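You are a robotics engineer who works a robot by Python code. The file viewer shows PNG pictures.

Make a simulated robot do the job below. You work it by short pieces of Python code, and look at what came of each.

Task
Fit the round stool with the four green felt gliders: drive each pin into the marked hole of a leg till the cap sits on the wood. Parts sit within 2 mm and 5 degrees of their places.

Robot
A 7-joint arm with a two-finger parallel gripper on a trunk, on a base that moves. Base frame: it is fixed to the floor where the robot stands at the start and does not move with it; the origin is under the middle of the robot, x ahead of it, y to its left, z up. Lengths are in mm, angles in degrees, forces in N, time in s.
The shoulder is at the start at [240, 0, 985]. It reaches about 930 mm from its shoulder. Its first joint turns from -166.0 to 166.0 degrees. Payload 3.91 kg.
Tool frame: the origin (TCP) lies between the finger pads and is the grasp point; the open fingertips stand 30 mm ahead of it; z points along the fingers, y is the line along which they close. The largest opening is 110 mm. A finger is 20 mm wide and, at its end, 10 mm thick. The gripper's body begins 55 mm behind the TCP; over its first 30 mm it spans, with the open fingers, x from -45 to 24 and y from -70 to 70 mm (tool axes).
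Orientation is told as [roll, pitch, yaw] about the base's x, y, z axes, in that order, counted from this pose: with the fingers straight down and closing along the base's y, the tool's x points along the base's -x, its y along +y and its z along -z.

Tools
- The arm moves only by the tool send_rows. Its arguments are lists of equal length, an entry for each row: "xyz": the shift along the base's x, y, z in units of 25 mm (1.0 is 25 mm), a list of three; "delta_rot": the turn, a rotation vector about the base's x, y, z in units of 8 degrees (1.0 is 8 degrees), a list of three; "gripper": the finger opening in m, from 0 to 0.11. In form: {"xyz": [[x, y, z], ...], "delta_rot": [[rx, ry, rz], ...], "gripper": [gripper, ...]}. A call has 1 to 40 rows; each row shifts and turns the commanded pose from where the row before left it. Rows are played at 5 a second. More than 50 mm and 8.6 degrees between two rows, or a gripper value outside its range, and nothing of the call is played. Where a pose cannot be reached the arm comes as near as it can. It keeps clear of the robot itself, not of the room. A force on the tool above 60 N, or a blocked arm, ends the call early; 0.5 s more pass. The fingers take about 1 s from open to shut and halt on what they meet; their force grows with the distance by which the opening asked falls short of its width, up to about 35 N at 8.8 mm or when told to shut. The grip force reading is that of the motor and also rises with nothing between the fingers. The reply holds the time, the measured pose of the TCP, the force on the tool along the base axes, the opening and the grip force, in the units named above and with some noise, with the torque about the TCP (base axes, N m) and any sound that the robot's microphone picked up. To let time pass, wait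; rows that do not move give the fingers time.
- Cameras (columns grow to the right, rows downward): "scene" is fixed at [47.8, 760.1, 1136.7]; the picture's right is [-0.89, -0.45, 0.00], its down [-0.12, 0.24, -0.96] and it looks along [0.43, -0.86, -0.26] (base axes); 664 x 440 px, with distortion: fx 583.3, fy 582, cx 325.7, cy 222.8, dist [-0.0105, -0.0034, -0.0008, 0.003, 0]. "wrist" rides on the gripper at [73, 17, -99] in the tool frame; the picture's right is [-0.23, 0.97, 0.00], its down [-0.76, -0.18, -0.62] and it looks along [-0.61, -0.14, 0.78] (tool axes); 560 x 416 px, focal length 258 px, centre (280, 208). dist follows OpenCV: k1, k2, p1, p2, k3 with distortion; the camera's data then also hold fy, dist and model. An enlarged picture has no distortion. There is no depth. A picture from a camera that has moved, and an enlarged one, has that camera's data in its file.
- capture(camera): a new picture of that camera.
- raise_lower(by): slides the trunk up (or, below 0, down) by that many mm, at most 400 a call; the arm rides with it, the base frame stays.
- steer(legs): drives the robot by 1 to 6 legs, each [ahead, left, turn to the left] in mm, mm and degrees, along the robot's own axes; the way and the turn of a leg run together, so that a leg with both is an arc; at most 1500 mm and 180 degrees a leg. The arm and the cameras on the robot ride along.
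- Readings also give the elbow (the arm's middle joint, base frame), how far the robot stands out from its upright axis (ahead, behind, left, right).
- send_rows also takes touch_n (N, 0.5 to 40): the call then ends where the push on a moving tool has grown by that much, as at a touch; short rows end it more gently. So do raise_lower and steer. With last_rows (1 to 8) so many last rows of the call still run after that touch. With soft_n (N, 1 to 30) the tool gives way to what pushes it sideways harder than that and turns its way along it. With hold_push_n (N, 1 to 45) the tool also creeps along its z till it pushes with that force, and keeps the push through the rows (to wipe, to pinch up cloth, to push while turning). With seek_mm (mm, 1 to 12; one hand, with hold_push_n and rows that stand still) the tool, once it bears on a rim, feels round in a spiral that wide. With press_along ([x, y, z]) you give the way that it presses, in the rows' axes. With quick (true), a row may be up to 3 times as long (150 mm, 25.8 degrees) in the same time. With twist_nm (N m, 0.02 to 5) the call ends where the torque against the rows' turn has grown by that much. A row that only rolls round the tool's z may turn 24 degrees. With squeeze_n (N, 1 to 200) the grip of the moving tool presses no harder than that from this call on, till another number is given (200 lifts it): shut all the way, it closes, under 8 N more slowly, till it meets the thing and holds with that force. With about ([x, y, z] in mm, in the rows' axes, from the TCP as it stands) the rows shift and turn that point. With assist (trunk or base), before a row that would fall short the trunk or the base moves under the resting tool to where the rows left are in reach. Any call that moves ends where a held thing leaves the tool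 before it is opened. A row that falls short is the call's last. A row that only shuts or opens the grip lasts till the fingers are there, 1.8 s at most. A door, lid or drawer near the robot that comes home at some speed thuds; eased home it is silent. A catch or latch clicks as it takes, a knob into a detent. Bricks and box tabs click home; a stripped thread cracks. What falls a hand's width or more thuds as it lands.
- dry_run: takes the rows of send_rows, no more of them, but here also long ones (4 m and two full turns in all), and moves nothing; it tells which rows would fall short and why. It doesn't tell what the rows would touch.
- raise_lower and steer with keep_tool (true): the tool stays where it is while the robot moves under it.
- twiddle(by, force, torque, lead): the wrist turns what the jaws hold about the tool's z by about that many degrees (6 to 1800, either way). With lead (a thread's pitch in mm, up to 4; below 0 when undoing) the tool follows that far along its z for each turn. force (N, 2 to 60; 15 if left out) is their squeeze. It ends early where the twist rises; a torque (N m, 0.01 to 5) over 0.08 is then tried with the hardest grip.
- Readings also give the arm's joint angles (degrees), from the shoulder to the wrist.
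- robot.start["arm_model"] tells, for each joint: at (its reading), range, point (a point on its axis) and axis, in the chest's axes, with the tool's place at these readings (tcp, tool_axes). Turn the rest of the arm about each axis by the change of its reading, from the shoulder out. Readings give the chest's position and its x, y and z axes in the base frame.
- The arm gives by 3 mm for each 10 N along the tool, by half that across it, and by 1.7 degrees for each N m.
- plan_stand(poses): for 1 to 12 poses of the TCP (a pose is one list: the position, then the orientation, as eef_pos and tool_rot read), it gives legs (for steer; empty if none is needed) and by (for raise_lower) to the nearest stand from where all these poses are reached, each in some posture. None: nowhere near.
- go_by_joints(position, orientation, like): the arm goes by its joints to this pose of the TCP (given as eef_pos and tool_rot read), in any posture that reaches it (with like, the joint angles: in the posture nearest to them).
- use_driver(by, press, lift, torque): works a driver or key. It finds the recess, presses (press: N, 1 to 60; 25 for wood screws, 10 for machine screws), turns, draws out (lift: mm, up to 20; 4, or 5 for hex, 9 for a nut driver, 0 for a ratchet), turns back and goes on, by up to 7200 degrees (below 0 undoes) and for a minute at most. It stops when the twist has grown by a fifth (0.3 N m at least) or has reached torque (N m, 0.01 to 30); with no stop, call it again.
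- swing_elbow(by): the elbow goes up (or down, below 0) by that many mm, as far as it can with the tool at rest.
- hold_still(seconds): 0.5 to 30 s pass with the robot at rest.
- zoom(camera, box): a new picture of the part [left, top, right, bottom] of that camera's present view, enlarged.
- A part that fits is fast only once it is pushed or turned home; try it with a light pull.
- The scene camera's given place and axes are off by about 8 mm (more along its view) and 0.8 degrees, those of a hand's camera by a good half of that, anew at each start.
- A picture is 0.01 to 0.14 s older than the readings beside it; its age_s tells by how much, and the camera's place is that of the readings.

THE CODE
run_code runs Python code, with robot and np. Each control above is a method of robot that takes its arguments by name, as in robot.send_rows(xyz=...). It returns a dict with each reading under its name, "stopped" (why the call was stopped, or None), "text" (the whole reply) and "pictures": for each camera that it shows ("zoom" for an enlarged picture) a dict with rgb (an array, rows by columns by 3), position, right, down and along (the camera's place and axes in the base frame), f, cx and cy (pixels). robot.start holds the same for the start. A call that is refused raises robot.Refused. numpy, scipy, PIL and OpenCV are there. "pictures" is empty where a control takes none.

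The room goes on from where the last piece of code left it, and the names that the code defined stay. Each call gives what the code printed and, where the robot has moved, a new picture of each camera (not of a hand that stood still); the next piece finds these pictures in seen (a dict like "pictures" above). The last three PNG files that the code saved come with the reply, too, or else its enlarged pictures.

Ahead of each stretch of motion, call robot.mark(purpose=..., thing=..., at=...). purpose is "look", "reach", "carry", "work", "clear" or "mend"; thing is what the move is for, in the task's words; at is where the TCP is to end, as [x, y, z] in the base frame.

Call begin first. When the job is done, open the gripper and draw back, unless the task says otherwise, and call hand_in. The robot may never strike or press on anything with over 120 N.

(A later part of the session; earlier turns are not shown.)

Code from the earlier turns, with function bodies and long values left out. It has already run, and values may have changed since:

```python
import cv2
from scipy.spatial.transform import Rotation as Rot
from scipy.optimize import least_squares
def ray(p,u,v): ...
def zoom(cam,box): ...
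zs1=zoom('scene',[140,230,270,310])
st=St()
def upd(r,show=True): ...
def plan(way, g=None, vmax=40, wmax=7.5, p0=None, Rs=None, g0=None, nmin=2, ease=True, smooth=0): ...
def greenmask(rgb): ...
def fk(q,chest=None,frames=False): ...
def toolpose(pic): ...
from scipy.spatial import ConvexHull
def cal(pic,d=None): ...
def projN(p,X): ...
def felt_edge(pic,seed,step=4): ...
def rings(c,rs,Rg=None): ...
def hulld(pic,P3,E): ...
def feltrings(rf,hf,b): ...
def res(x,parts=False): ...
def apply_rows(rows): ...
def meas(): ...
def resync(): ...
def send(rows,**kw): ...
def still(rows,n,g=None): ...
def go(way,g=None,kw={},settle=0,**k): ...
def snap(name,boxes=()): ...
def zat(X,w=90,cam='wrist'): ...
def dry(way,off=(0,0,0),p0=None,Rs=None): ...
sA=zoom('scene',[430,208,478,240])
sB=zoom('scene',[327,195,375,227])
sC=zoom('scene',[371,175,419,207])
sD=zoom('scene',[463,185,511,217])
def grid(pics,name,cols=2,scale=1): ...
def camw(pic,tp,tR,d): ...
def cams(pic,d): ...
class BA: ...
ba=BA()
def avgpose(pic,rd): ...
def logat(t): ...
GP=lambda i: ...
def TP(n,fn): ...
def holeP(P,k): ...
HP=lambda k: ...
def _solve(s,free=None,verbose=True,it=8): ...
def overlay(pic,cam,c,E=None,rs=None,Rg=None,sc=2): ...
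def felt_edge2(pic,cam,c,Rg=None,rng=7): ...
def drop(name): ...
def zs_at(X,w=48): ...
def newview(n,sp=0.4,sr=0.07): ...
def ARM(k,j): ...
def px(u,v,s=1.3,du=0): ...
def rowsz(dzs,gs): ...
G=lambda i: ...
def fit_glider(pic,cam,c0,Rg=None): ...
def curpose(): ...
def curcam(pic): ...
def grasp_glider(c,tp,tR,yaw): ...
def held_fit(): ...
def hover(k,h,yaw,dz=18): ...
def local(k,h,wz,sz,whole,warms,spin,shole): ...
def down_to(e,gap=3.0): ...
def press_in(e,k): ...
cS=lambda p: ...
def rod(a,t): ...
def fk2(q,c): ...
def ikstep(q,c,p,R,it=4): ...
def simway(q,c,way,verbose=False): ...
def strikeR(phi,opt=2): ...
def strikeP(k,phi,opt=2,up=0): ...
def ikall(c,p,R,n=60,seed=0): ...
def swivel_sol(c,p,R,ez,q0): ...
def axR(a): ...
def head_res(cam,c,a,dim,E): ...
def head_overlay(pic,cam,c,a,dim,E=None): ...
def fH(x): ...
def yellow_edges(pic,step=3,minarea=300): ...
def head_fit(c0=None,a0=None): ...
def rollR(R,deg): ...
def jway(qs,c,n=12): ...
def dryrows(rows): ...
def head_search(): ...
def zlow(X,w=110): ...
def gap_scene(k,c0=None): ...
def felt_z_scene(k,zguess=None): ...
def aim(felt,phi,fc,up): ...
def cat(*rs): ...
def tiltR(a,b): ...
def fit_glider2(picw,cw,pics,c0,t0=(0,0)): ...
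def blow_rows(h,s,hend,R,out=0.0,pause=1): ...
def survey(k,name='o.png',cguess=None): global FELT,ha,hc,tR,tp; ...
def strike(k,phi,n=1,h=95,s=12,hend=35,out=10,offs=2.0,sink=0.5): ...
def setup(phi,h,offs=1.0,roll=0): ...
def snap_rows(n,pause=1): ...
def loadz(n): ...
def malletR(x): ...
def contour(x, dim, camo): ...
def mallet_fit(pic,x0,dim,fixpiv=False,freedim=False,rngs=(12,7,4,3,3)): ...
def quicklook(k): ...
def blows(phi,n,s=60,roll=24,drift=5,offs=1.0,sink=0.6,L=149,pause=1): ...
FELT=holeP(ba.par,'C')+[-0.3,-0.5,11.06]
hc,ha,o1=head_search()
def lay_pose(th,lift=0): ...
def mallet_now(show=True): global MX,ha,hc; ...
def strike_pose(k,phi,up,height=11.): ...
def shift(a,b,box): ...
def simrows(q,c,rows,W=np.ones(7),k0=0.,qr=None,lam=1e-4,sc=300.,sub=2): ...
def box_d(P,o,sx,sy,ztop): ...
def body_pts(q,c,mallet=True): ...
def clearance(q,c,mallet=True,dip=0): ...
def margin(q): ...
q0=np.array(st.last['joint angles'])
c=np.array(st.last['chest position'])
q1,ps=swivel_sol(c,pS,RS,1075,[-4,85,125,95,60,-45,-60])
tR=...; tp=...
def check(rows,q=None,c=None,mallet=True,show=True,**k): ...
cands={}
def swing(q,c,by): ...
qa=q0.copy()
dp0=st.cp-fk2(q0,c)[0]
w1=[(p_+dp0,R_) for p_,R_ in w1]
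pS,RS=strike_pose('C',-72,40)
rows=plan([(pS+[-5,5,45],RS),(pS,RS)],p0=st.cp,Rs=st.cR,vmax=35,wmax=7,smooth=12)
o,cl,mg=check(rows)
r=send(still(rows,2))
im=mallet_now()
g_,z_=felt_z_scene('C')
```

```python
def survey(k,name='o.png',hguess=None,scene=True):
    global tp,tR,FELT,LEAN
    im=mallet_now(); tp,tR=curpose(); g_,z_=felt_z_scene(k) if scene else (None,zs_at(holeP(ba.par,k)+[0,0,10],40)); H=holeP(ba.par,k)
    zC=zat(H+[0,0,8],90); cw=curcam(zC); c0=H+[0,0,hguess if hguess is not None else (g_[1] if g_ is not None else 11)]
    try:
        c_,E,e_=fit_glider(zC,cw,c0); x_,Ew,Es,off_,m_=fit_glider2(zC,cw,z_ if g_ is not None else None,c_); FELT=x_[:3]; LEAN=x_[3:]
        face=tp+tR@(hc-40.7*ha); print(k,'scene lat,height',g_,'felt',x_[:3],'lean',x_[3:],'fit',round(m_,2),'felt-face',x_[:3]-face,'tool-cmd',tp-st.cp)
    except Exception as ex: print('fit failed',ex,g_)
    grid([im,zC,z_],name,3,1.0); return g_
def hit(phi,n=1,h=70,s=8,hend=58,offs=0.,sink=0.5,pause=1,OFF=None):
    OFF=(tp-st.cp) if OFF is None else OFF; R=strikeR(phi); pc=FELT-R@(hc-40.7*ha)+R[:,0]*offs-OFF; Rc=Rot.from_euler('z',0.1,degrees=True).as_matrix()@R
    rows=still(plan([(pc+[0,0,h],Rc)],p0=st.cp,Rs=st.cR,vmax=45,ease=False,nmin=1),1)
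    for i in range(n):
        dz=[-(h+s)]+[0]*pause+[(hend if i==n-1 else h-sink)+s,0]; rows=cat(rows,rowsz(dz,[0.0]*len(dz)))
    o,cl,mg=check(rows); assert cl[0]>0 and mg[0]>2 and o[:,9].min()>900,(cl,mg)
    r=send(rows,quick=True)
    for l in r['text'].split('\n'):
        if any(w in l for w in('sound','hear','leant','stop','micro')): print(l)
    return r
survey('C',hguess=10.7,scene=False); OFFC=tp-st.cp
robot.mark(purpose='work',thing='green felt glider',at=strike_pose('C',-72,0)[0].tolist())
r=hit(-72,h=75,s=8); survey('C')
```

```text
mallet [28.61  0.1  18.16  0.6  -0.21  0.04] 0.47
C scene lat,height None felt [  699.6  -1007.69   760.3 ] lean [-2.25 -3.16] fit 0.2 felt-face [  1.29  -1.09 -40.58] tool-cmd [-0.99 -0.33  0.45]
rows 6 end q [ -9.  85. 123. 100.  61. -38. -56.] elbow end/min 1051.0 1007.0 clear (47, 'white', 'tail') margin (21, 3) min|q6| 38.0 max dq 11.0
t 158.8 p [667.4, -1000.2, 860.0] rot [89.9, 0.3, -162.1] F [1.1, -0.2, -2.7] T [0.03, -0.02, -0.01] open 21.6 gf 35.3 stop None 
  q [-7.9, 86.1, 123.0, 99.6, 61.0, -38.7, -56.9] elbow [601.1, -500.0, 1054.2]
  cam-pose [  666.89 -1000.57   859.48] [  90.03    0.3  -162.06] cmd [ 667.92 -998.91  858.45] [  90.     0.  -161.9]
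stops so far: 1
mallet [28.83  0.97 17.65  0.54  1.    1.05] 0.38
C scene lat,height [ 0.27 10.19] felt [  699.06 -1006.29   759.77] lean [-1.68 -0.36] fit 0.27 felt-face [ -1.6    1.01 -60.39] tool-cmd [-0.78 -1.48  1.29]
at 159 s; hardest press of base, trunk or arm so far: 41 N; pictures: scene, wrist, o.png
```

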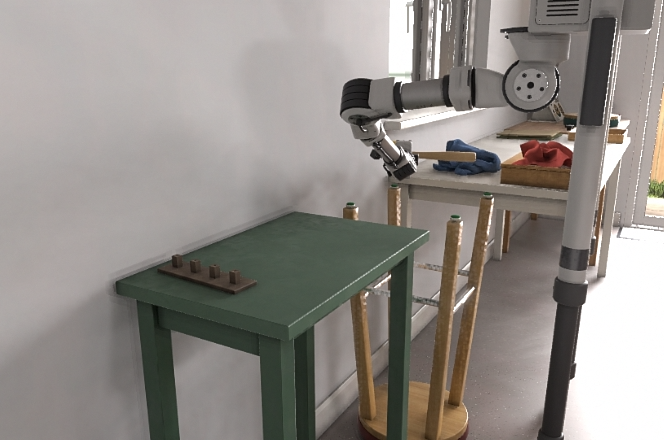

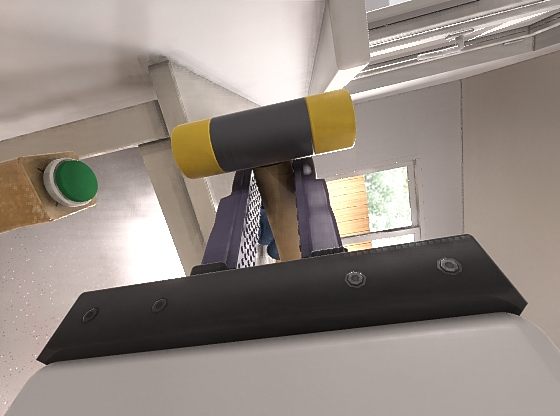

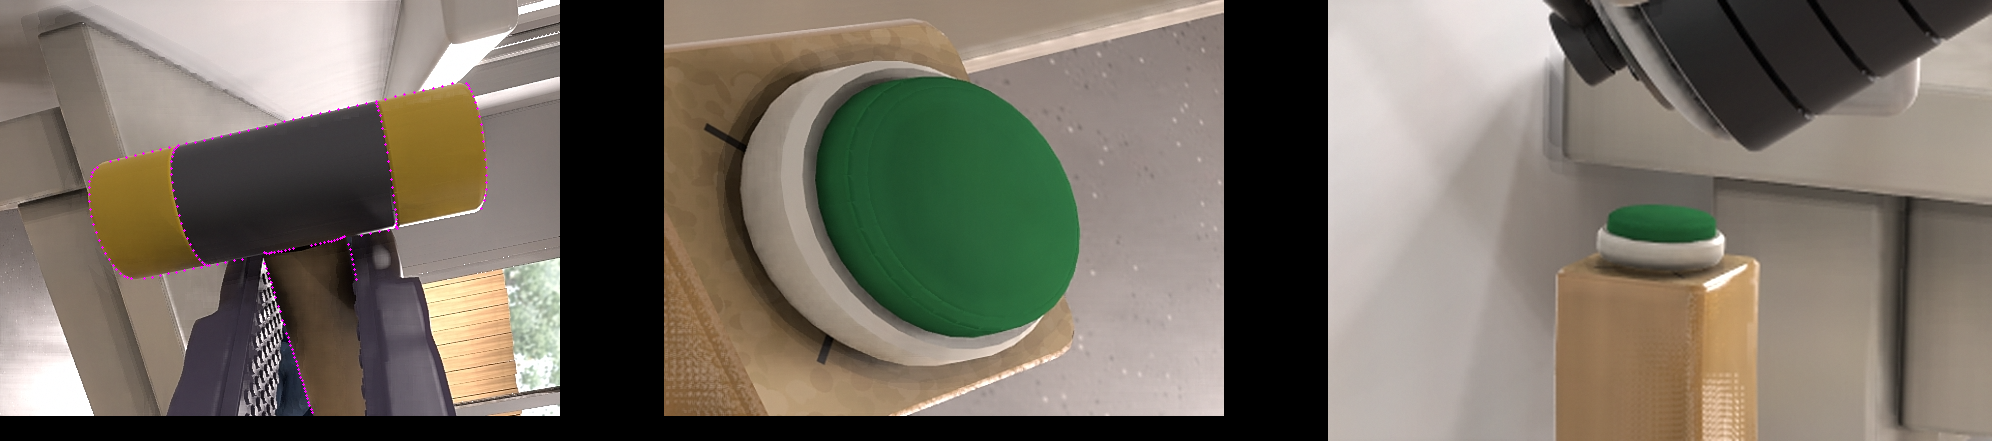

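```python
r=hit(-72,n=2,h=92,s=10,OFF=np.array([-0.9,-0.9,0.9])); survey('C')
```

```text
rows 10 end q [ -9.  84. 121. 100.  62. -37. -55.] elbow end/min 1043.0 999.0 clear (45, 'white', 'tail') margin (21, 3) min|q6| 37.0 max dq 14.0
t 161.2 p [663.9, -1001.4, 853.7] rot [90.0, 0.3, -162.1] F [0.5, -0.2, -3.3] T [0.04, -0.03, -0.01] open 21.6 gf 35.8 stop None 
  q [-8.2, 84.6, 122.6, 99.2, 61.6, -38.3, -56.0] elbow [598.6, -499.9, 1044.2]
  cam-pose [  665.09 -1002.87   852.46] [  90.1     0.24 -162.1 ] cmd [ 666.62 -998.44  856.09] [  90.     0.  -161.9]
stops so far: 1
mallet [28.9   0.95 17.47 -0.22  1.16  2.68] 0.47
C scene lat,height [0.25 9.7 ] felt [  699.12 -1007.38   759.08] lean [-1.12 -1.26] fit 0.23 felt-face [  1.37   0.4  -54.45] tool-cmd [-2.13 -3.7  -3.01]
at 161 s; hardest press of base, trunk or arm so far: 41 N; pictures: scene, wrist, o.png
```

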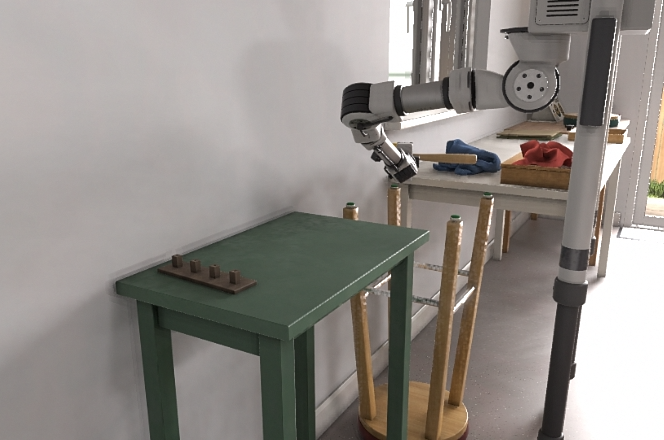

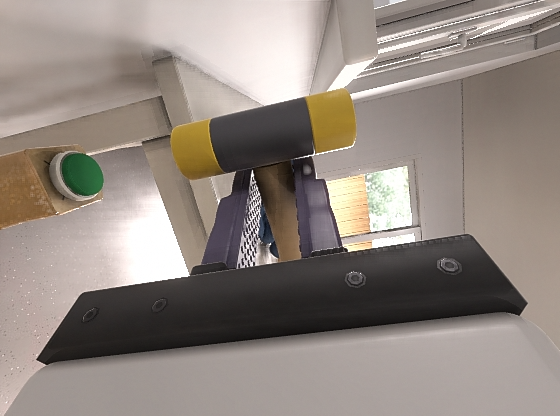

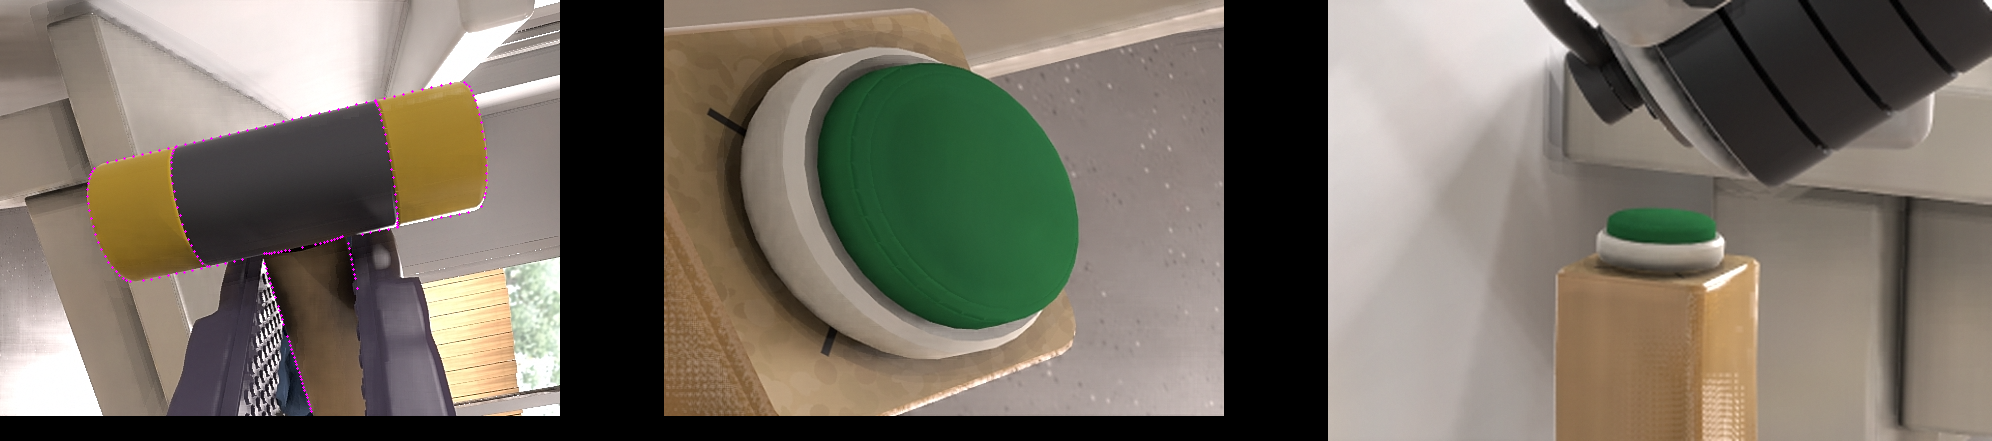

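```python
def hit(phi,n=1,h=70,s=8,hend=58,offs=0.,sink=0.5,pause=1,OFF=None,pitch=0.,fwd=0.):
    OFF=(tp-st.cp) if OFF is None else OFF; R=strikeR(phi); R=Rot.from_rotvec(np.radians(pitch)*R[:,0]).as_matrix()@R
    pc=FELT-R@(hc-40.7*ha)+R[:,0]*offs+R[:,2]*fwd-OFF; Rc=Rot.from_euler('z',0.1,degrees=True).as_matrix()@R
    rows=still(plan([(pc+[0,0,h],Rc)],p0=st.cp,Rs=st.cR,vmax=60,ease=False,nmin=1),1)
    for i in range(n):
        dz=[-(h+s)]+[0]*pause+[(hend if i==n-1 else h-sink)+s,0]; rows=cat(rows,rowsz(dz,[0.0]*len(dz)))
    o,cl,mg=check(rows); assert cl[0]>0 and mg[0]>2 and o[:,9].min()>900,(cl,mg)
    r=send(rows,quick=True)
    for l in r['text'].split('\n'):
        if any(w in l for w in('sound','hear','leant','stopped','micro')): print(l)
    return r
print((Rot.from_rotvec(np.radians(2)*strikeR(-72)[:,0]).as_matrix()@strikeR(-72))[:,2])
OFF=np.array([-1.2,-1.5,-0.3])
r=hit(-72,n=1,h=115,s=18,OFF=OFF,pitch=2); survey('C')
```

```text
[ 0.31 -0.95 -0.03]
rows 6 end q [ -9.  85. 121. 100.  59. -35. -53.] elbow end/min 1046.0 996.0 clear (35, 'white', 'tail') margin (22, 3) min|q6| 35.0 max dq 19.0
t 163.2 p [670.1, -998.9, 861.7] rot [88.0, 0.0, -162.1] F [0.2, -0.8, -2.9] T [0.05, 0.02, 0.01] open 21.6 gf 35.4 stop None 
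  q [-8.4, 86.4, 122.3, 100.0, 58.7, -36.3, -55.3] elbow [599.5, -496.1, 1059.9]
  cam-pose [  668.58 -1000.73   859.8 ] [  87.94    0.03 -162.07] cmd [  667.68 -1001.59   857.6 ] [  88.    -0.  -161.9]
mallet [28.92  0.94 17.85 -0.49  1.27  1.98] 0.45
C scene lat,height [0.12 9.43] felt [  700.18 -1006.31   759.84] lean [-0.38 -1.74] fit 0.19 felt-face [ -2.15  -1.37 -60.64] tool-cmd [1.66 1.77 3.15]
at 163 s; hardest press of base, trunk or arm so far: 41 N; pictures: scene, wrist, o.png
```

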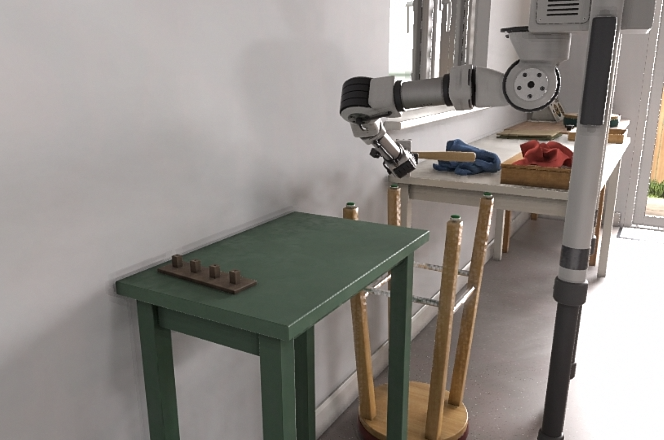

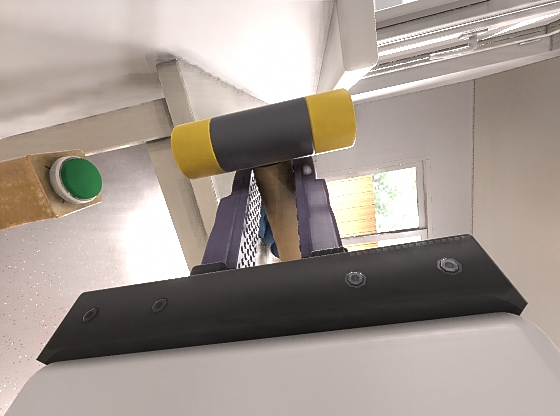

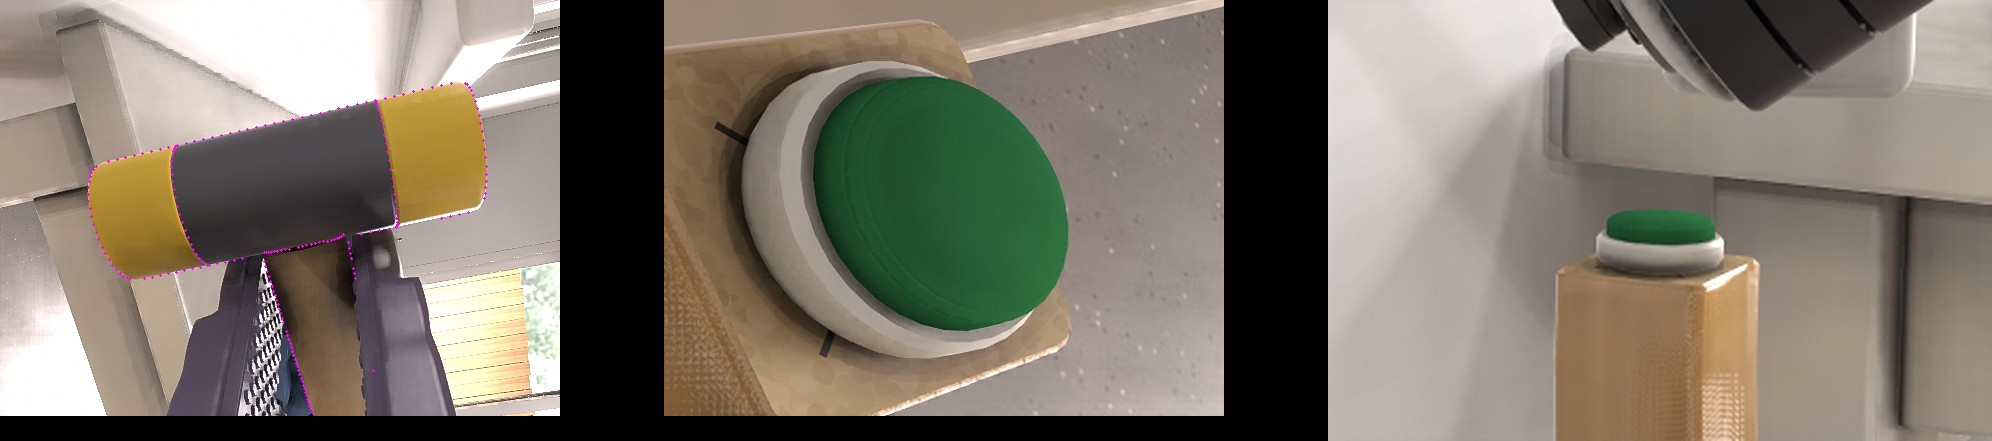

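```python
gA,zA=felt_z_scene('A'); gD,zD=felt_z_scene('D'); gC,zC_=felt_z_scene('C'); ims=[]
for k,g_,z_ in (('A',gA,zA),('C',gC,zC_)):
    cam=cS(z_); c_=holeP(ba.par,k)+cam['right']*g_[0]+[0,0,g_[1]]; u,v=projN(cam,c_+[0,0,-6])[0]; sc=5; x0,y0=int(u-110),int(v-60)
    im=cv2.resize(z_['rgb'][y0:y0+130,x0:x0+220],None,fx=sc,fy=sc,interpolation=cv2.INTER_CUBIC)
    for hh,col in ((8,(255,0,0)),(9,(0,0,255))):
        pts=projN(cam,rings(c_,[(13,-hh+1.0),(12.7,-hh+.3),(12,-hh),(13,-4)])); hl=ConvexHull(pts)
        P_=(pts[hl.vertices]-[x0,y0])*sc
        for q_ in P_[::2]: cv2.circle(im,(int(q_[0]),int(q_[1])),2,col,-1)
    ims.append(im); print(k,g_)
grid(ims,'o.png',1)
```

```text
A [ 0.07 14.52]
C [0.12 9.43]
at 163 s; hardest press of base, trunk or arm so far: 41 N; pictures: o.png
```

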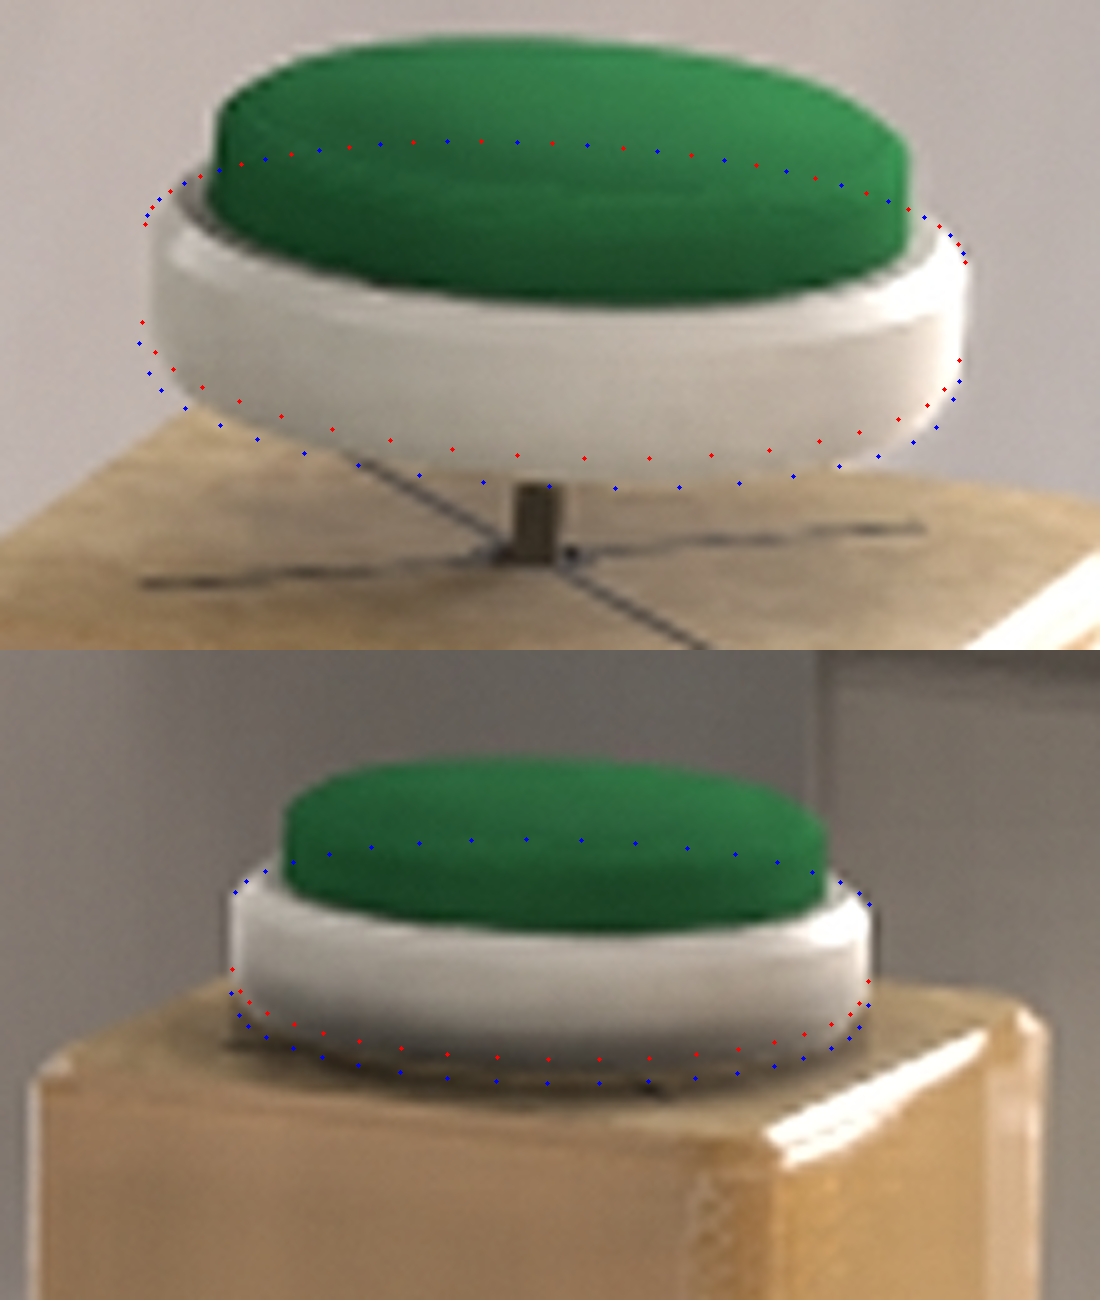

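```python
FELT=holeP(ba.par,'C')+[0.2,-0.7,9.6]
r=hit(-72,n=1,h=115,s=18,OFF=np.array([-0.6,-1.0,0.3]),pitch=2); survey('C')
```

```text
rows 6 end q [ -9.  85. 121. 100.  59. -35. -54.] elbow end/min 1049.0 998.0 clear (42, 'white', 'tail') margin (22, 3) min|q6| 35.0 max dq 19.0
t 165.5 p [665.3, -1002.5, 859.8] rot [88.0, 0.0, -162.1] F [0.1, -0.6, -3.3] T [0.01, 0.02, -0.01] open 21.6 gf 34.8 stop None 
  q [-8.3, 86.1, 122.1, 100.3, 58.1, -36.4, -54.2] elbow [600.7, -499.8, 1056.4]
  cam-pose [  664.6  -1003.69   859.89] [  88.02   -0.07 -162.2 ] cmd [  667.12 -1000.68   856.77] [  88.     0.  -161.9]
mallet [28.97  0.94 18.35  0.08  1.29  1.34] 0.52
C scene lat,height [0.16 9.38] felt [  699.4  -1007.78   758.97] lean [-0.87 -0.87] fit 0.24 felt-face [  1.12   1.39 -60.54] tool-cmd [-2.17 -2.41  3.07]
at 166 s; hardest press of base, trunk or arm so far: 41 N; pictures: scene, wrist, o.png
```

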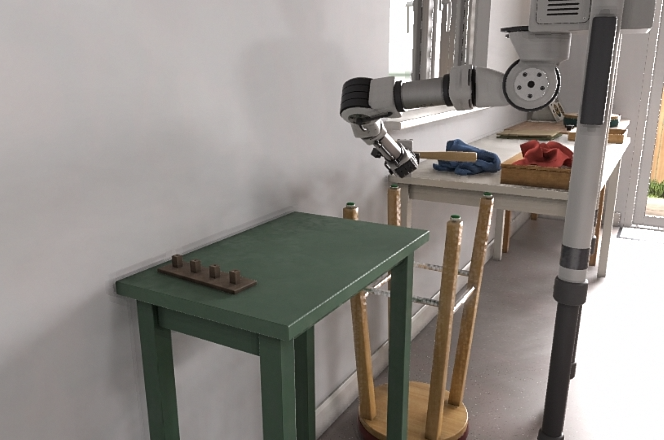

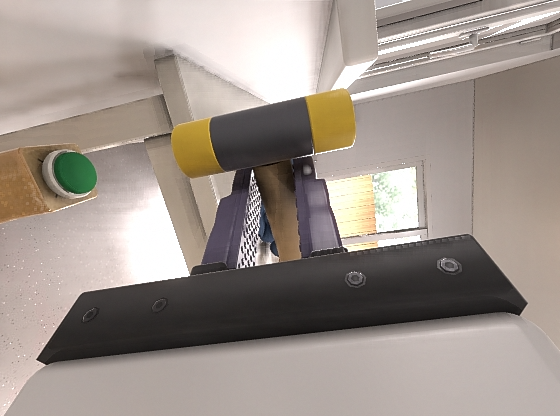

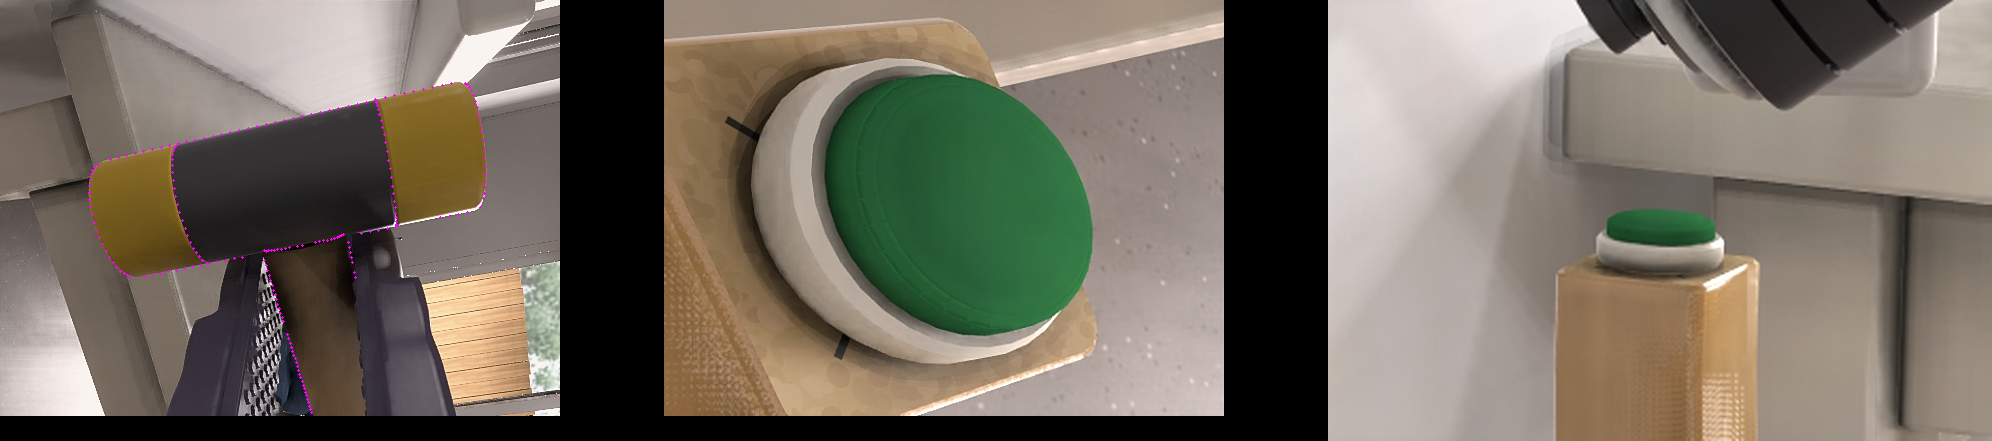

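```python
SB=dict(A=([430,208,478,240],sA,(344.5,186.5)),B=([327,195,375,227],sB,(325.5,176)),C=([371,175,419,207],sC,(318.5,183)),D=([463,185,511,217],sD,(332.5,185)))
def hole_px(k):
    z0=SB[k][1]; g=z0['rgb'].astype(np.float32).mean(2); u,v=SB[k][2]; u=int(u);v=int(v); sub=g[v-7:v+8,u-12:u+13]; w=np.clip(np.percentile(sub,80)-sub-45,0,None)**2
    yy,xx=np.mgrid[v-7:v+8,u-12:u+13]; return np.array([(w*xx).sum()/w.sum()+.5,(w*yy).sum()/w.sum()+.5])
def leg_shift(k,z):
    z0=SB[k][1]; u,v=[int(a) for a in SB[k][2]]; f=lambda im:cv2.GaussianBlur(im['rgb'].astype(np.float32),(0,0),1.2)
    def e(im):
        a=f(im); ch=a[...,0]-a[...,2]; return ch
    a,b=e(z0),e(z); T=a[v+17:v+60,u-105:u+115]; res_=cv2.matchTemplate(b[v+17-25:v+60+25,u-105-25:u+115+25],T,cv2.TM_CCOEFF_NORMED); iy,ix=np.unravel_index(res_.argmax(),res_.shape)
    sub=lambda m,i:(m[i-1]-m[i+1])/(2*(m[i-1]-2*m[i]+m[i+1])) if 0<i<len(m)-1 else 0
    return np.array([ix-25+sub(res_[iy],ix),iy-25+sub(res_[:,ix],iy)]),res_.max()
def gap(k):
    z=zoom('scene',SB[k][0]); cam=cS(z); sh,sc=leg_shift(k,z); hp=hole_px(k)+sh; o,d=ray(cam,*hp); H=holeP(ba.par,k); H=o+d*((H-o)[:2]@d[:2])/(d[:2]@d[:2])
    g0,_=felt_z_scene(k); rt=cam['right']; c=holeP(ba.par,k)+rt*g0[0]+[0,0,g0[1]]; tl=0.
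    for rng in (6,5):
        Rt_=Rot.from_rotvec(np.cross([0,0,1.],rt)*np.radians(tl)).as_matrix(); E=felt_edge2(z,cam,c,Rt_,rng)
        s_=least_squares(lambda x:hulld(cam,rings(c+(x[0]-1)*rt+[0,0,x[1]-1],feltrings(*ba.par['felt']),Rot.from_rotvec(np.cross([0,0,1.],rt)*np.radians(tl+x[2]-1)).as_matrix()),E),np.ones(3),loss='soft_l1',f_scale=0.5).x-1; c=c+s_[0]*rt+[0,0,s_[1]]; tl+=s_[2]
    print(k,'leg shift px',sh,round(float(sc),2),'felt top over wood',round(c[2]-H[2],2),'lateral',round((c-H)@rt,2),'tilt',round(tl,1)); return c[2]-H[2],z
for k in 'ABD': 
    try: gap(k)
    except Exception as ex: print(k,ex)
_,z=gap('C'); im=np.vstack([sC['rgb'][100:260,190:450],z['rgb'][100:260,190:450]]); grid([im],'o.png',1,4)
```

```text
A leg shift px [0.72 0.14] 0.99 felt top over wood 14.6 lateral -0.01 tilt 0.1
B leg shift px [0.46 0.33] 0.98 felt top over wood 13.11 lateral 0.02 tilt 0.4
D leg shift px [0.03 0.11] 0.99 felt top over wood 14.56 lateral -0.08 tilt -0.1
C leg shift px [-0.17  0.1 ] 1.0 felt top over wood 9.28 lateral 0.19 tilt 1.2
at 166 s; hardest press of base, trunk or arm so far: 41 N; pictures: o.png
```

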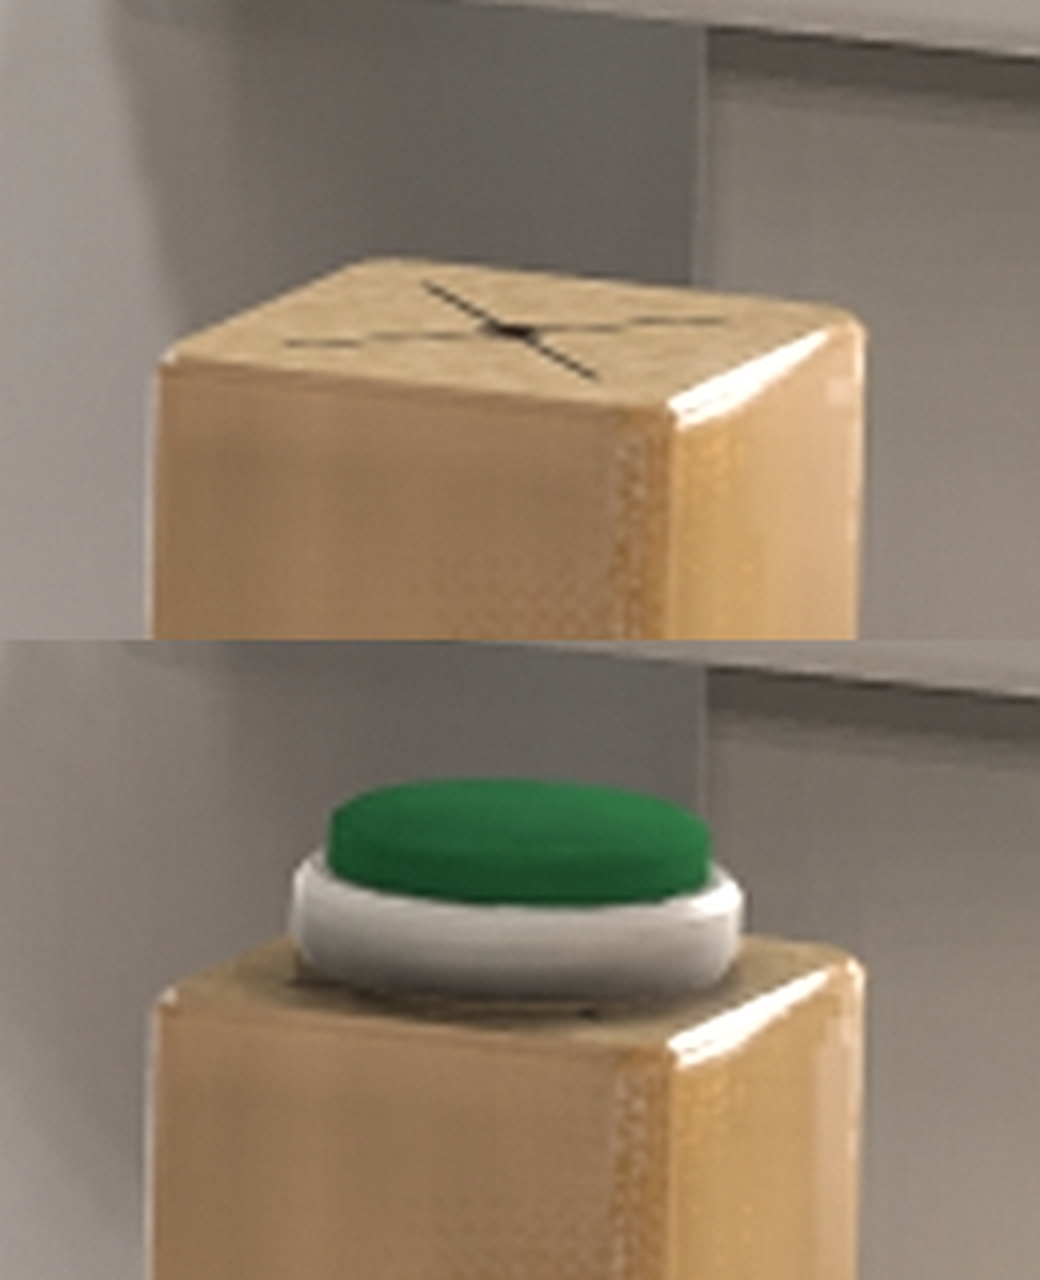

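```python
zp=zoom('scene',[206,258,246,284]); cam=cS(zp); ims=[]
im=cv2.resize(zp['rgb'],None,fx=2,fy=2,interpolation=cv2.INTER_CUBIC)
for i in (2,3):
    cz=cS(zs1); c_=G(i).copy(); rt=cz['right']
    for rng in (6,5):
        E=felt_edge2(zs1,cz,c_,None,rng); s_=least_squares(lambda x:hulld(cz,rings(c_+(x[0]-1)*rt+[0,0,x[1]-1],feltrings(*ba.par['felt'])),E),np.ones(2),loss='soft_l1',f_scale=0.5).x-1; c_=c_+s_[0]*rt+[0,0,s_[1]]
    for hh,col in ((8,(255,0,0)),(9,(0,255,255)),(10,(0,0,255))):
        ang=np.arctan2(ba.par['gd'][1],ba.par['gd'][0])
        for j in range(4):
            q_=projN(cam,c_+[10.3*np.cos(ang+np.pi/4+j*np.pi/2),10.3*np.sin(ang+np.pi/4+j*np.pi/2),-hh])[0]*2; cv2.circle(im,(int(q_[0]),int(q_[1])),2,col,-1)
grid([im],'o.png',1)
```

```text
at 166 s; hardest press of base, trunk or arm so far: 41 N; pictures: o.png
```

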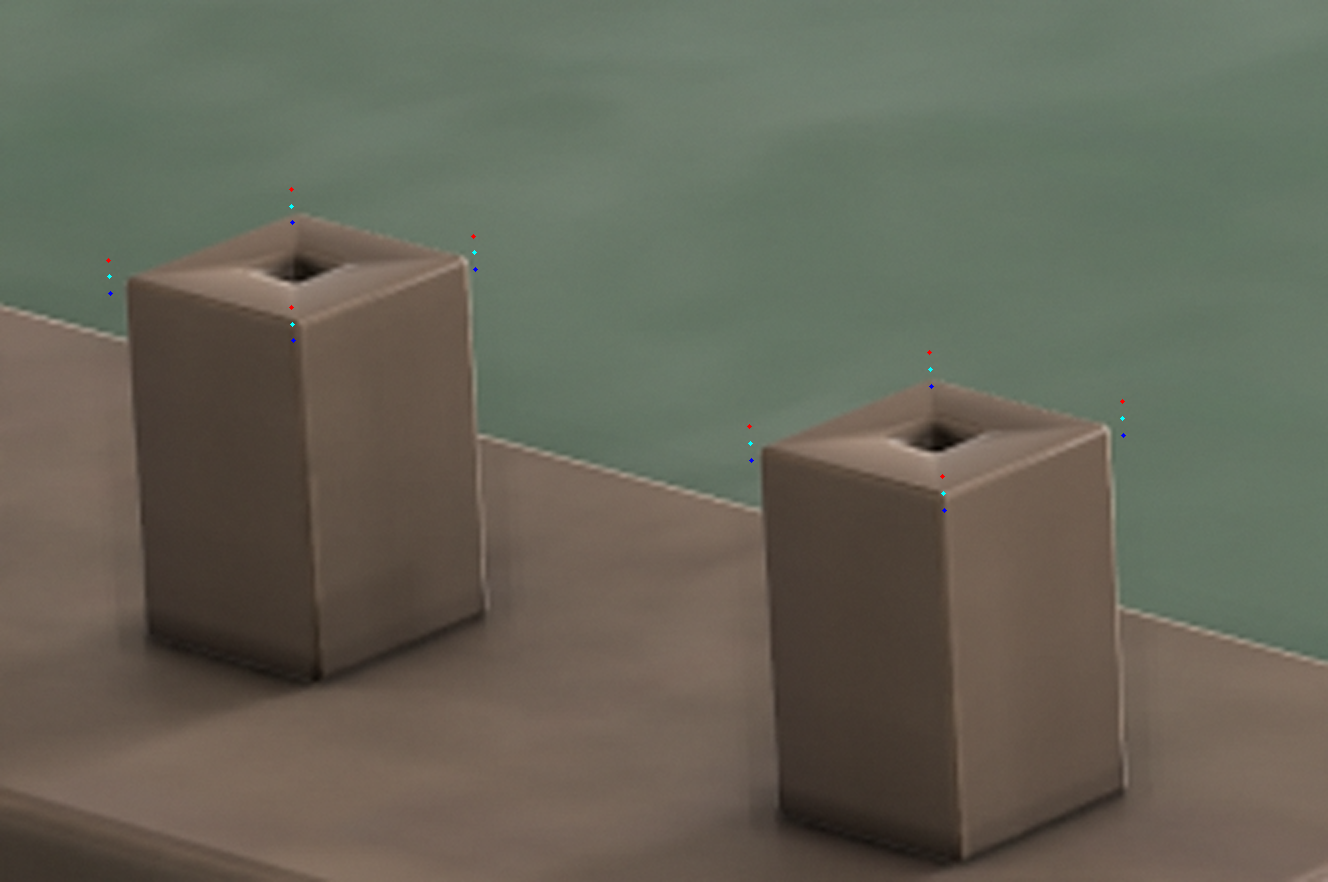

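```python
q0=np.array(st.last['joint angles']); c0=np.array(st.last['chest position'])
def spose(k,phi,up,height=13.,pitch=2):
    R=strikeR(phi); R=Rot.from_rotvec(np.radians(pitch)*R[:,0]).as_matrix()@R; return holeP(ba.par,k)+[0,0,height+up]-R@np.array([hc[0],-40.7,hc[2]]),R
for dy in (290,340):
    c=c0+[0,dy,0]; q=q0.copy(); p,R,_,_=fk2(q,c); print('base',c[1].round(),min(clearance(q,c0+[0,t*dy,0]) for t in np.linspace(0,1,15)))
    for k,phi in (('B',-25),('D',-78),('A',-60)):
        p1,R1=spose(k,phi,58); rows=plan([((p+p1)/2+[0,0,25],Rot.from_matrix([R,R1]).mean().as_matrix()),(p1,R1)],p0=p,Rs=R,smooth=10); print(k,end=' '); o,_,_=check(rows,q,c); q=o[-1,:7]; p,R=p1,R1
        print('  blow',end=' '); check(rowsz([57,-66,-72,66,72],[0]*5),q,c)
```

```text
base -233.0 (42, 'B', 'hand')
B rows 9 end q [  9.  80. 115.  95.  14. -84. -24.] elbow end/min 1021.0 1021.0 clear (56, 'table', 'fore') margin (25, 3) min|q6| 39.0 max dq 10.0
  blow rows 5 end q [  7.  85. 111. 100.   9. -85. -20.] elbow end/min 1053.0 976.0 clear (26, 'A', 'fore') margin (27, 3) min|q6| 82.0 max dq 9.0
D rows 13 end q [ 41.  79. 113.  80.  26. -50. -30.] elbow end/min 1020.0 1020.0 clear (62, 'D', 'hand') margin (31, 6) min|q6| 50.0 max dq 5.0
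  blow rows 5 end q [ 39.  85. 110.  85.  19. -50. -25.] elbow end/min 1054.0 969.0 clear (38, 'A', 'fore') margin (32, 3) min|q6| 49.0 max dq 10.0
A rows 10 end q [ 14.  79. 128. 131.  32. -94. -20.] elbow end/min 1008.0 1008.0 clear (48, 'A', 'hand') margin (12, 4) min|q6| 52.0 max dq 8.0
  blow rows 5 end q [ 12.  83. 121. 137.  25. -94. -15.] elbow end/min 1037.0 965.0 clear (34, 'table', 'cam') margin (6, 4) min|q6| 93.0 max dq 10.0
base -183.0 (33, 'table', 'hand')
B rows 9 end q [ 17.  79. 113.  86.  11. -82. -24.] elbow end/min 1019.0 1019.0 clear (35, 'table', 'hand') margin (25, 3) min|q6| 39.0 max dq 10.0
  blow rows 5 end q [ 15.  84. 110.  91.   7. -83. -19.] elbow end/min 1050.0 974.0 clear (26, 'A', 'fore') margin (30, 3) min|q6| 79.0 max dq 9.0
D rows 13 end q [ 49.  79. 111.  66.  26. -44. -33.] elbow end/min 1016.0 1016.0 clear (62, 'D', 'hand') margin (34, 3) min|q6| 44.0 max dq 5.0
  blow rows 5 end q [ 47.  84. 109.  72.  19. -44. -27.] elbow end/min 1049.0 965.0 clear (41, 'A', 'fore') margin (35, 3) min|q6| 42.0 max dq 12.0
A rows 10 end q [ 19.  79. 124. 123.  27. -91. -21.] elbow end/min 1011.0 1011.0 clear (48, 'A', 'hand') margin (20, 4) min|q6| 46.0 max dq 9.0
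  blow rows 5 end q [ 18.  83. 118. 129.  21. -91. -16.] elbow end/min 1041.0 968.0 clear (34, 'table', 'cam') margin (14, 4) min|q6| 90.0 max dq 9.0
at 166 s; hardest press of base, trunk or arm so far: 41 N; pictures: none, as the robot has not moved
```

```python
pB,RB=spose('B',-25,50,13.1)
robot.mark(purpose='carry',thing='mallet',at=pB.tolist())
ch0=np.array(st.last['chest position']); hd0=st.last['robot x, y, heading']; tp0,tR0=curpose()
r=upd(robot.steer(legs=[[0,325,0]])); print(r['robot x, y, heading'],r['chest position']); assert not r['stopped']
tp,tR=curpose(); dRz=Rot.from_euler('z',r['robot x, y, heading'][2]-hd0[2],degrees=True).as_matrix(); print(tp,tp0,st.cp)
st.cp=tp+(st.cp-tp0)*0.6; st.cR=dRz@st.cR
p,R=st.cp,st.cR; rows=plan([((p+pB)/2+[0,0,20],Rot.from_matrix([R,RB]).mean().as_matrix()),(pB,RB)],p0=p,Rs=R,smooth=10); o,cl,mg=check(rows); print(dryrows(rows)); assert cl[0]>25
r=send(still(rows,2)); survey('B',hguess=13.1,scene=False); print(felt_z_scene('B')[0])
```

```text
t 168.5 p [662.7, -673.4, 859.2] rot [88.0, 0.0, -162.2] F [0.2, 0.2, -2.3] T [0.04, -0.03, -0.01] open 21.6 gf 35.0 stop None 
  q [-8.3, 86.1, 122.1, 100.3, 58.1, -36.4, -54.2] elbow [597.1, -171.5, 1055.9]
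[0.1, -193.1, 0.2] [138.8, -193.3, 1099.1]
[ 662.86 -673.57  859.42] [  664.95 -1003.09   859.84] [  667.12 -1000.68   856.77]
rows 9 end q [ 16.  79. 114.  87.  13. -82. -24.] elbow end/min 1014.0 1014.0 clear (36, 'table', 'hand') margin (25, 3) min|q6| 39.0 max dq 10.0
every row is in reach
t 171.4 p [688.7, -728.6, 857.2] rot [87.9, 0.1, -115.6] F [-0.3, 0.0, -2.6] T [0.04, 0.07, -0.01] open 21.6 gf 35.2 stop None 
  q [15.4, 78.7, 113.5, 87.4, 12.6, -81.7, -23.4] elbow [569.0, -317.0, 1013.1]
  cam-pose [ 688.02 -729.1   856.25] [  87.85    0.11 -115.59] cmd [ 690.08 -725.92  853.61] [  88.    0. -115.]
mallet [28.98  0.91 18.15  0.8   0.89  0.74] 0.47
B scene lat,height None felt [ 717.75 -706.93  763.24] lean [ 0.05 -0.59] fit 0.16 felt-face [  2.     2.11 -53.14] tool-cmd [-1.72 -2.93  3.11]
[ 0.02 13.14]
at 171 s; hardest press of base, trunk or arm so far: 41 N; pictures: scene, wrist, o.png
```

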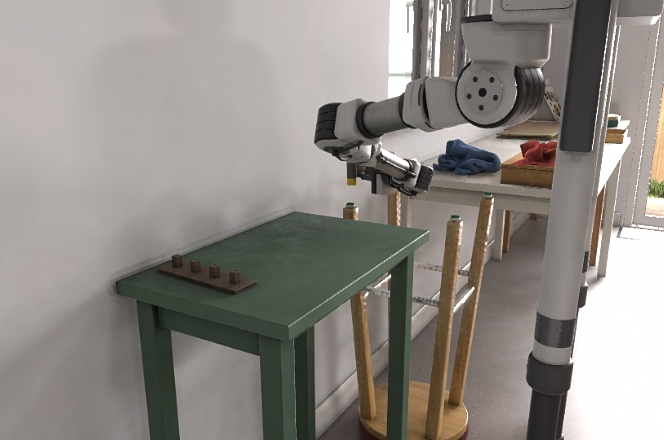

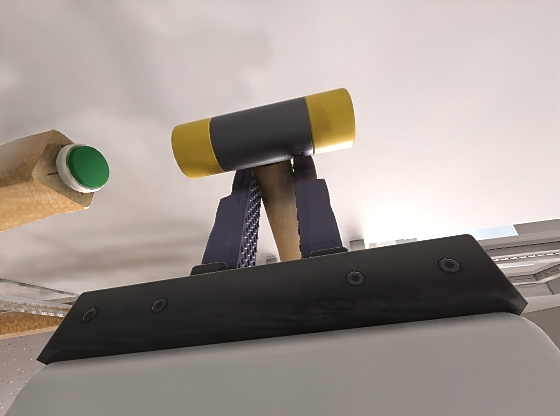

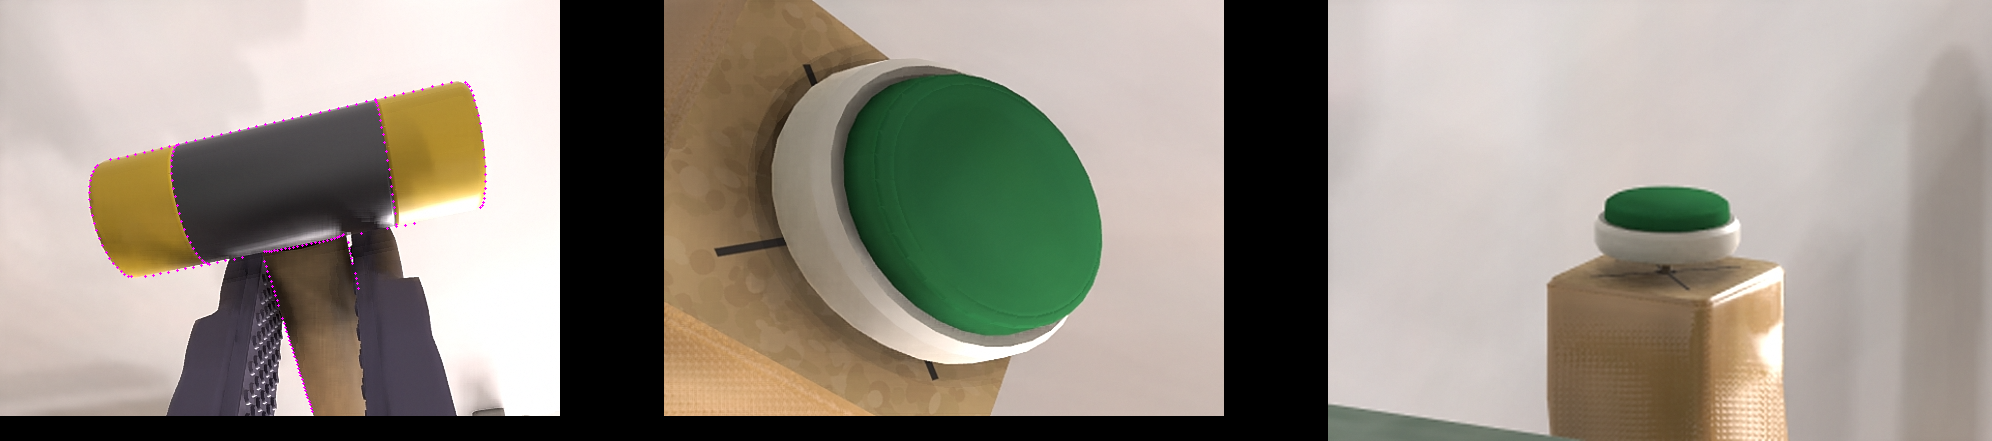

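```python
robot.mark(purpose='work',thing='green felt glider',at=spose('B',-25,0,9)[0].tolist())
r=hit(-25,n=2,h=92,s=11,hend=52,pitch=2,sink=1.2); survey('B')
```

```text
rows 10 end q [ 15.  79. 114.  87.  13. -82. -24.] elbow end/min 1014.0 979.0 clear (31, 'A', 'fore') margin (30, 3) min|q6| 80.0 max dq 12.0
t 173.8 p [686.1, -727.0, 852.2] rot [87.7, 0.1, -115.2] F [0.2, 0.5, -2.8] T [0.01, 0.05, 0.04] open 21.6 gf 35.0 stop None 
  q [15.4, 78.5, 113.5, 87.8, 12.4, -82.6, -23.3] elbow [569.1, -318.5, 1011.0]
  cam-pose [ 686.32 -726.79  851.61] [  87.64    0.18 -115.13] cmd [ 692.24 -723.99  851.29] [  88.     0.  -114.9]
mallet [28.91  0.98 18.88  0.51  1.23  0.22] 0.35
B scene lat,height [ 0.3  11.63] felt [ 718.23 -708.34  760.49] lean [ 0.02 -2.77] fit 0.23 felt-face [  3.83  -1.22 -51.05] tool-cmd [-6.03 -2.9   0.61]
at 174 s; hardest press of base, trunk or arm so far: 41 N; pictures: scene, wrist, o.png
```

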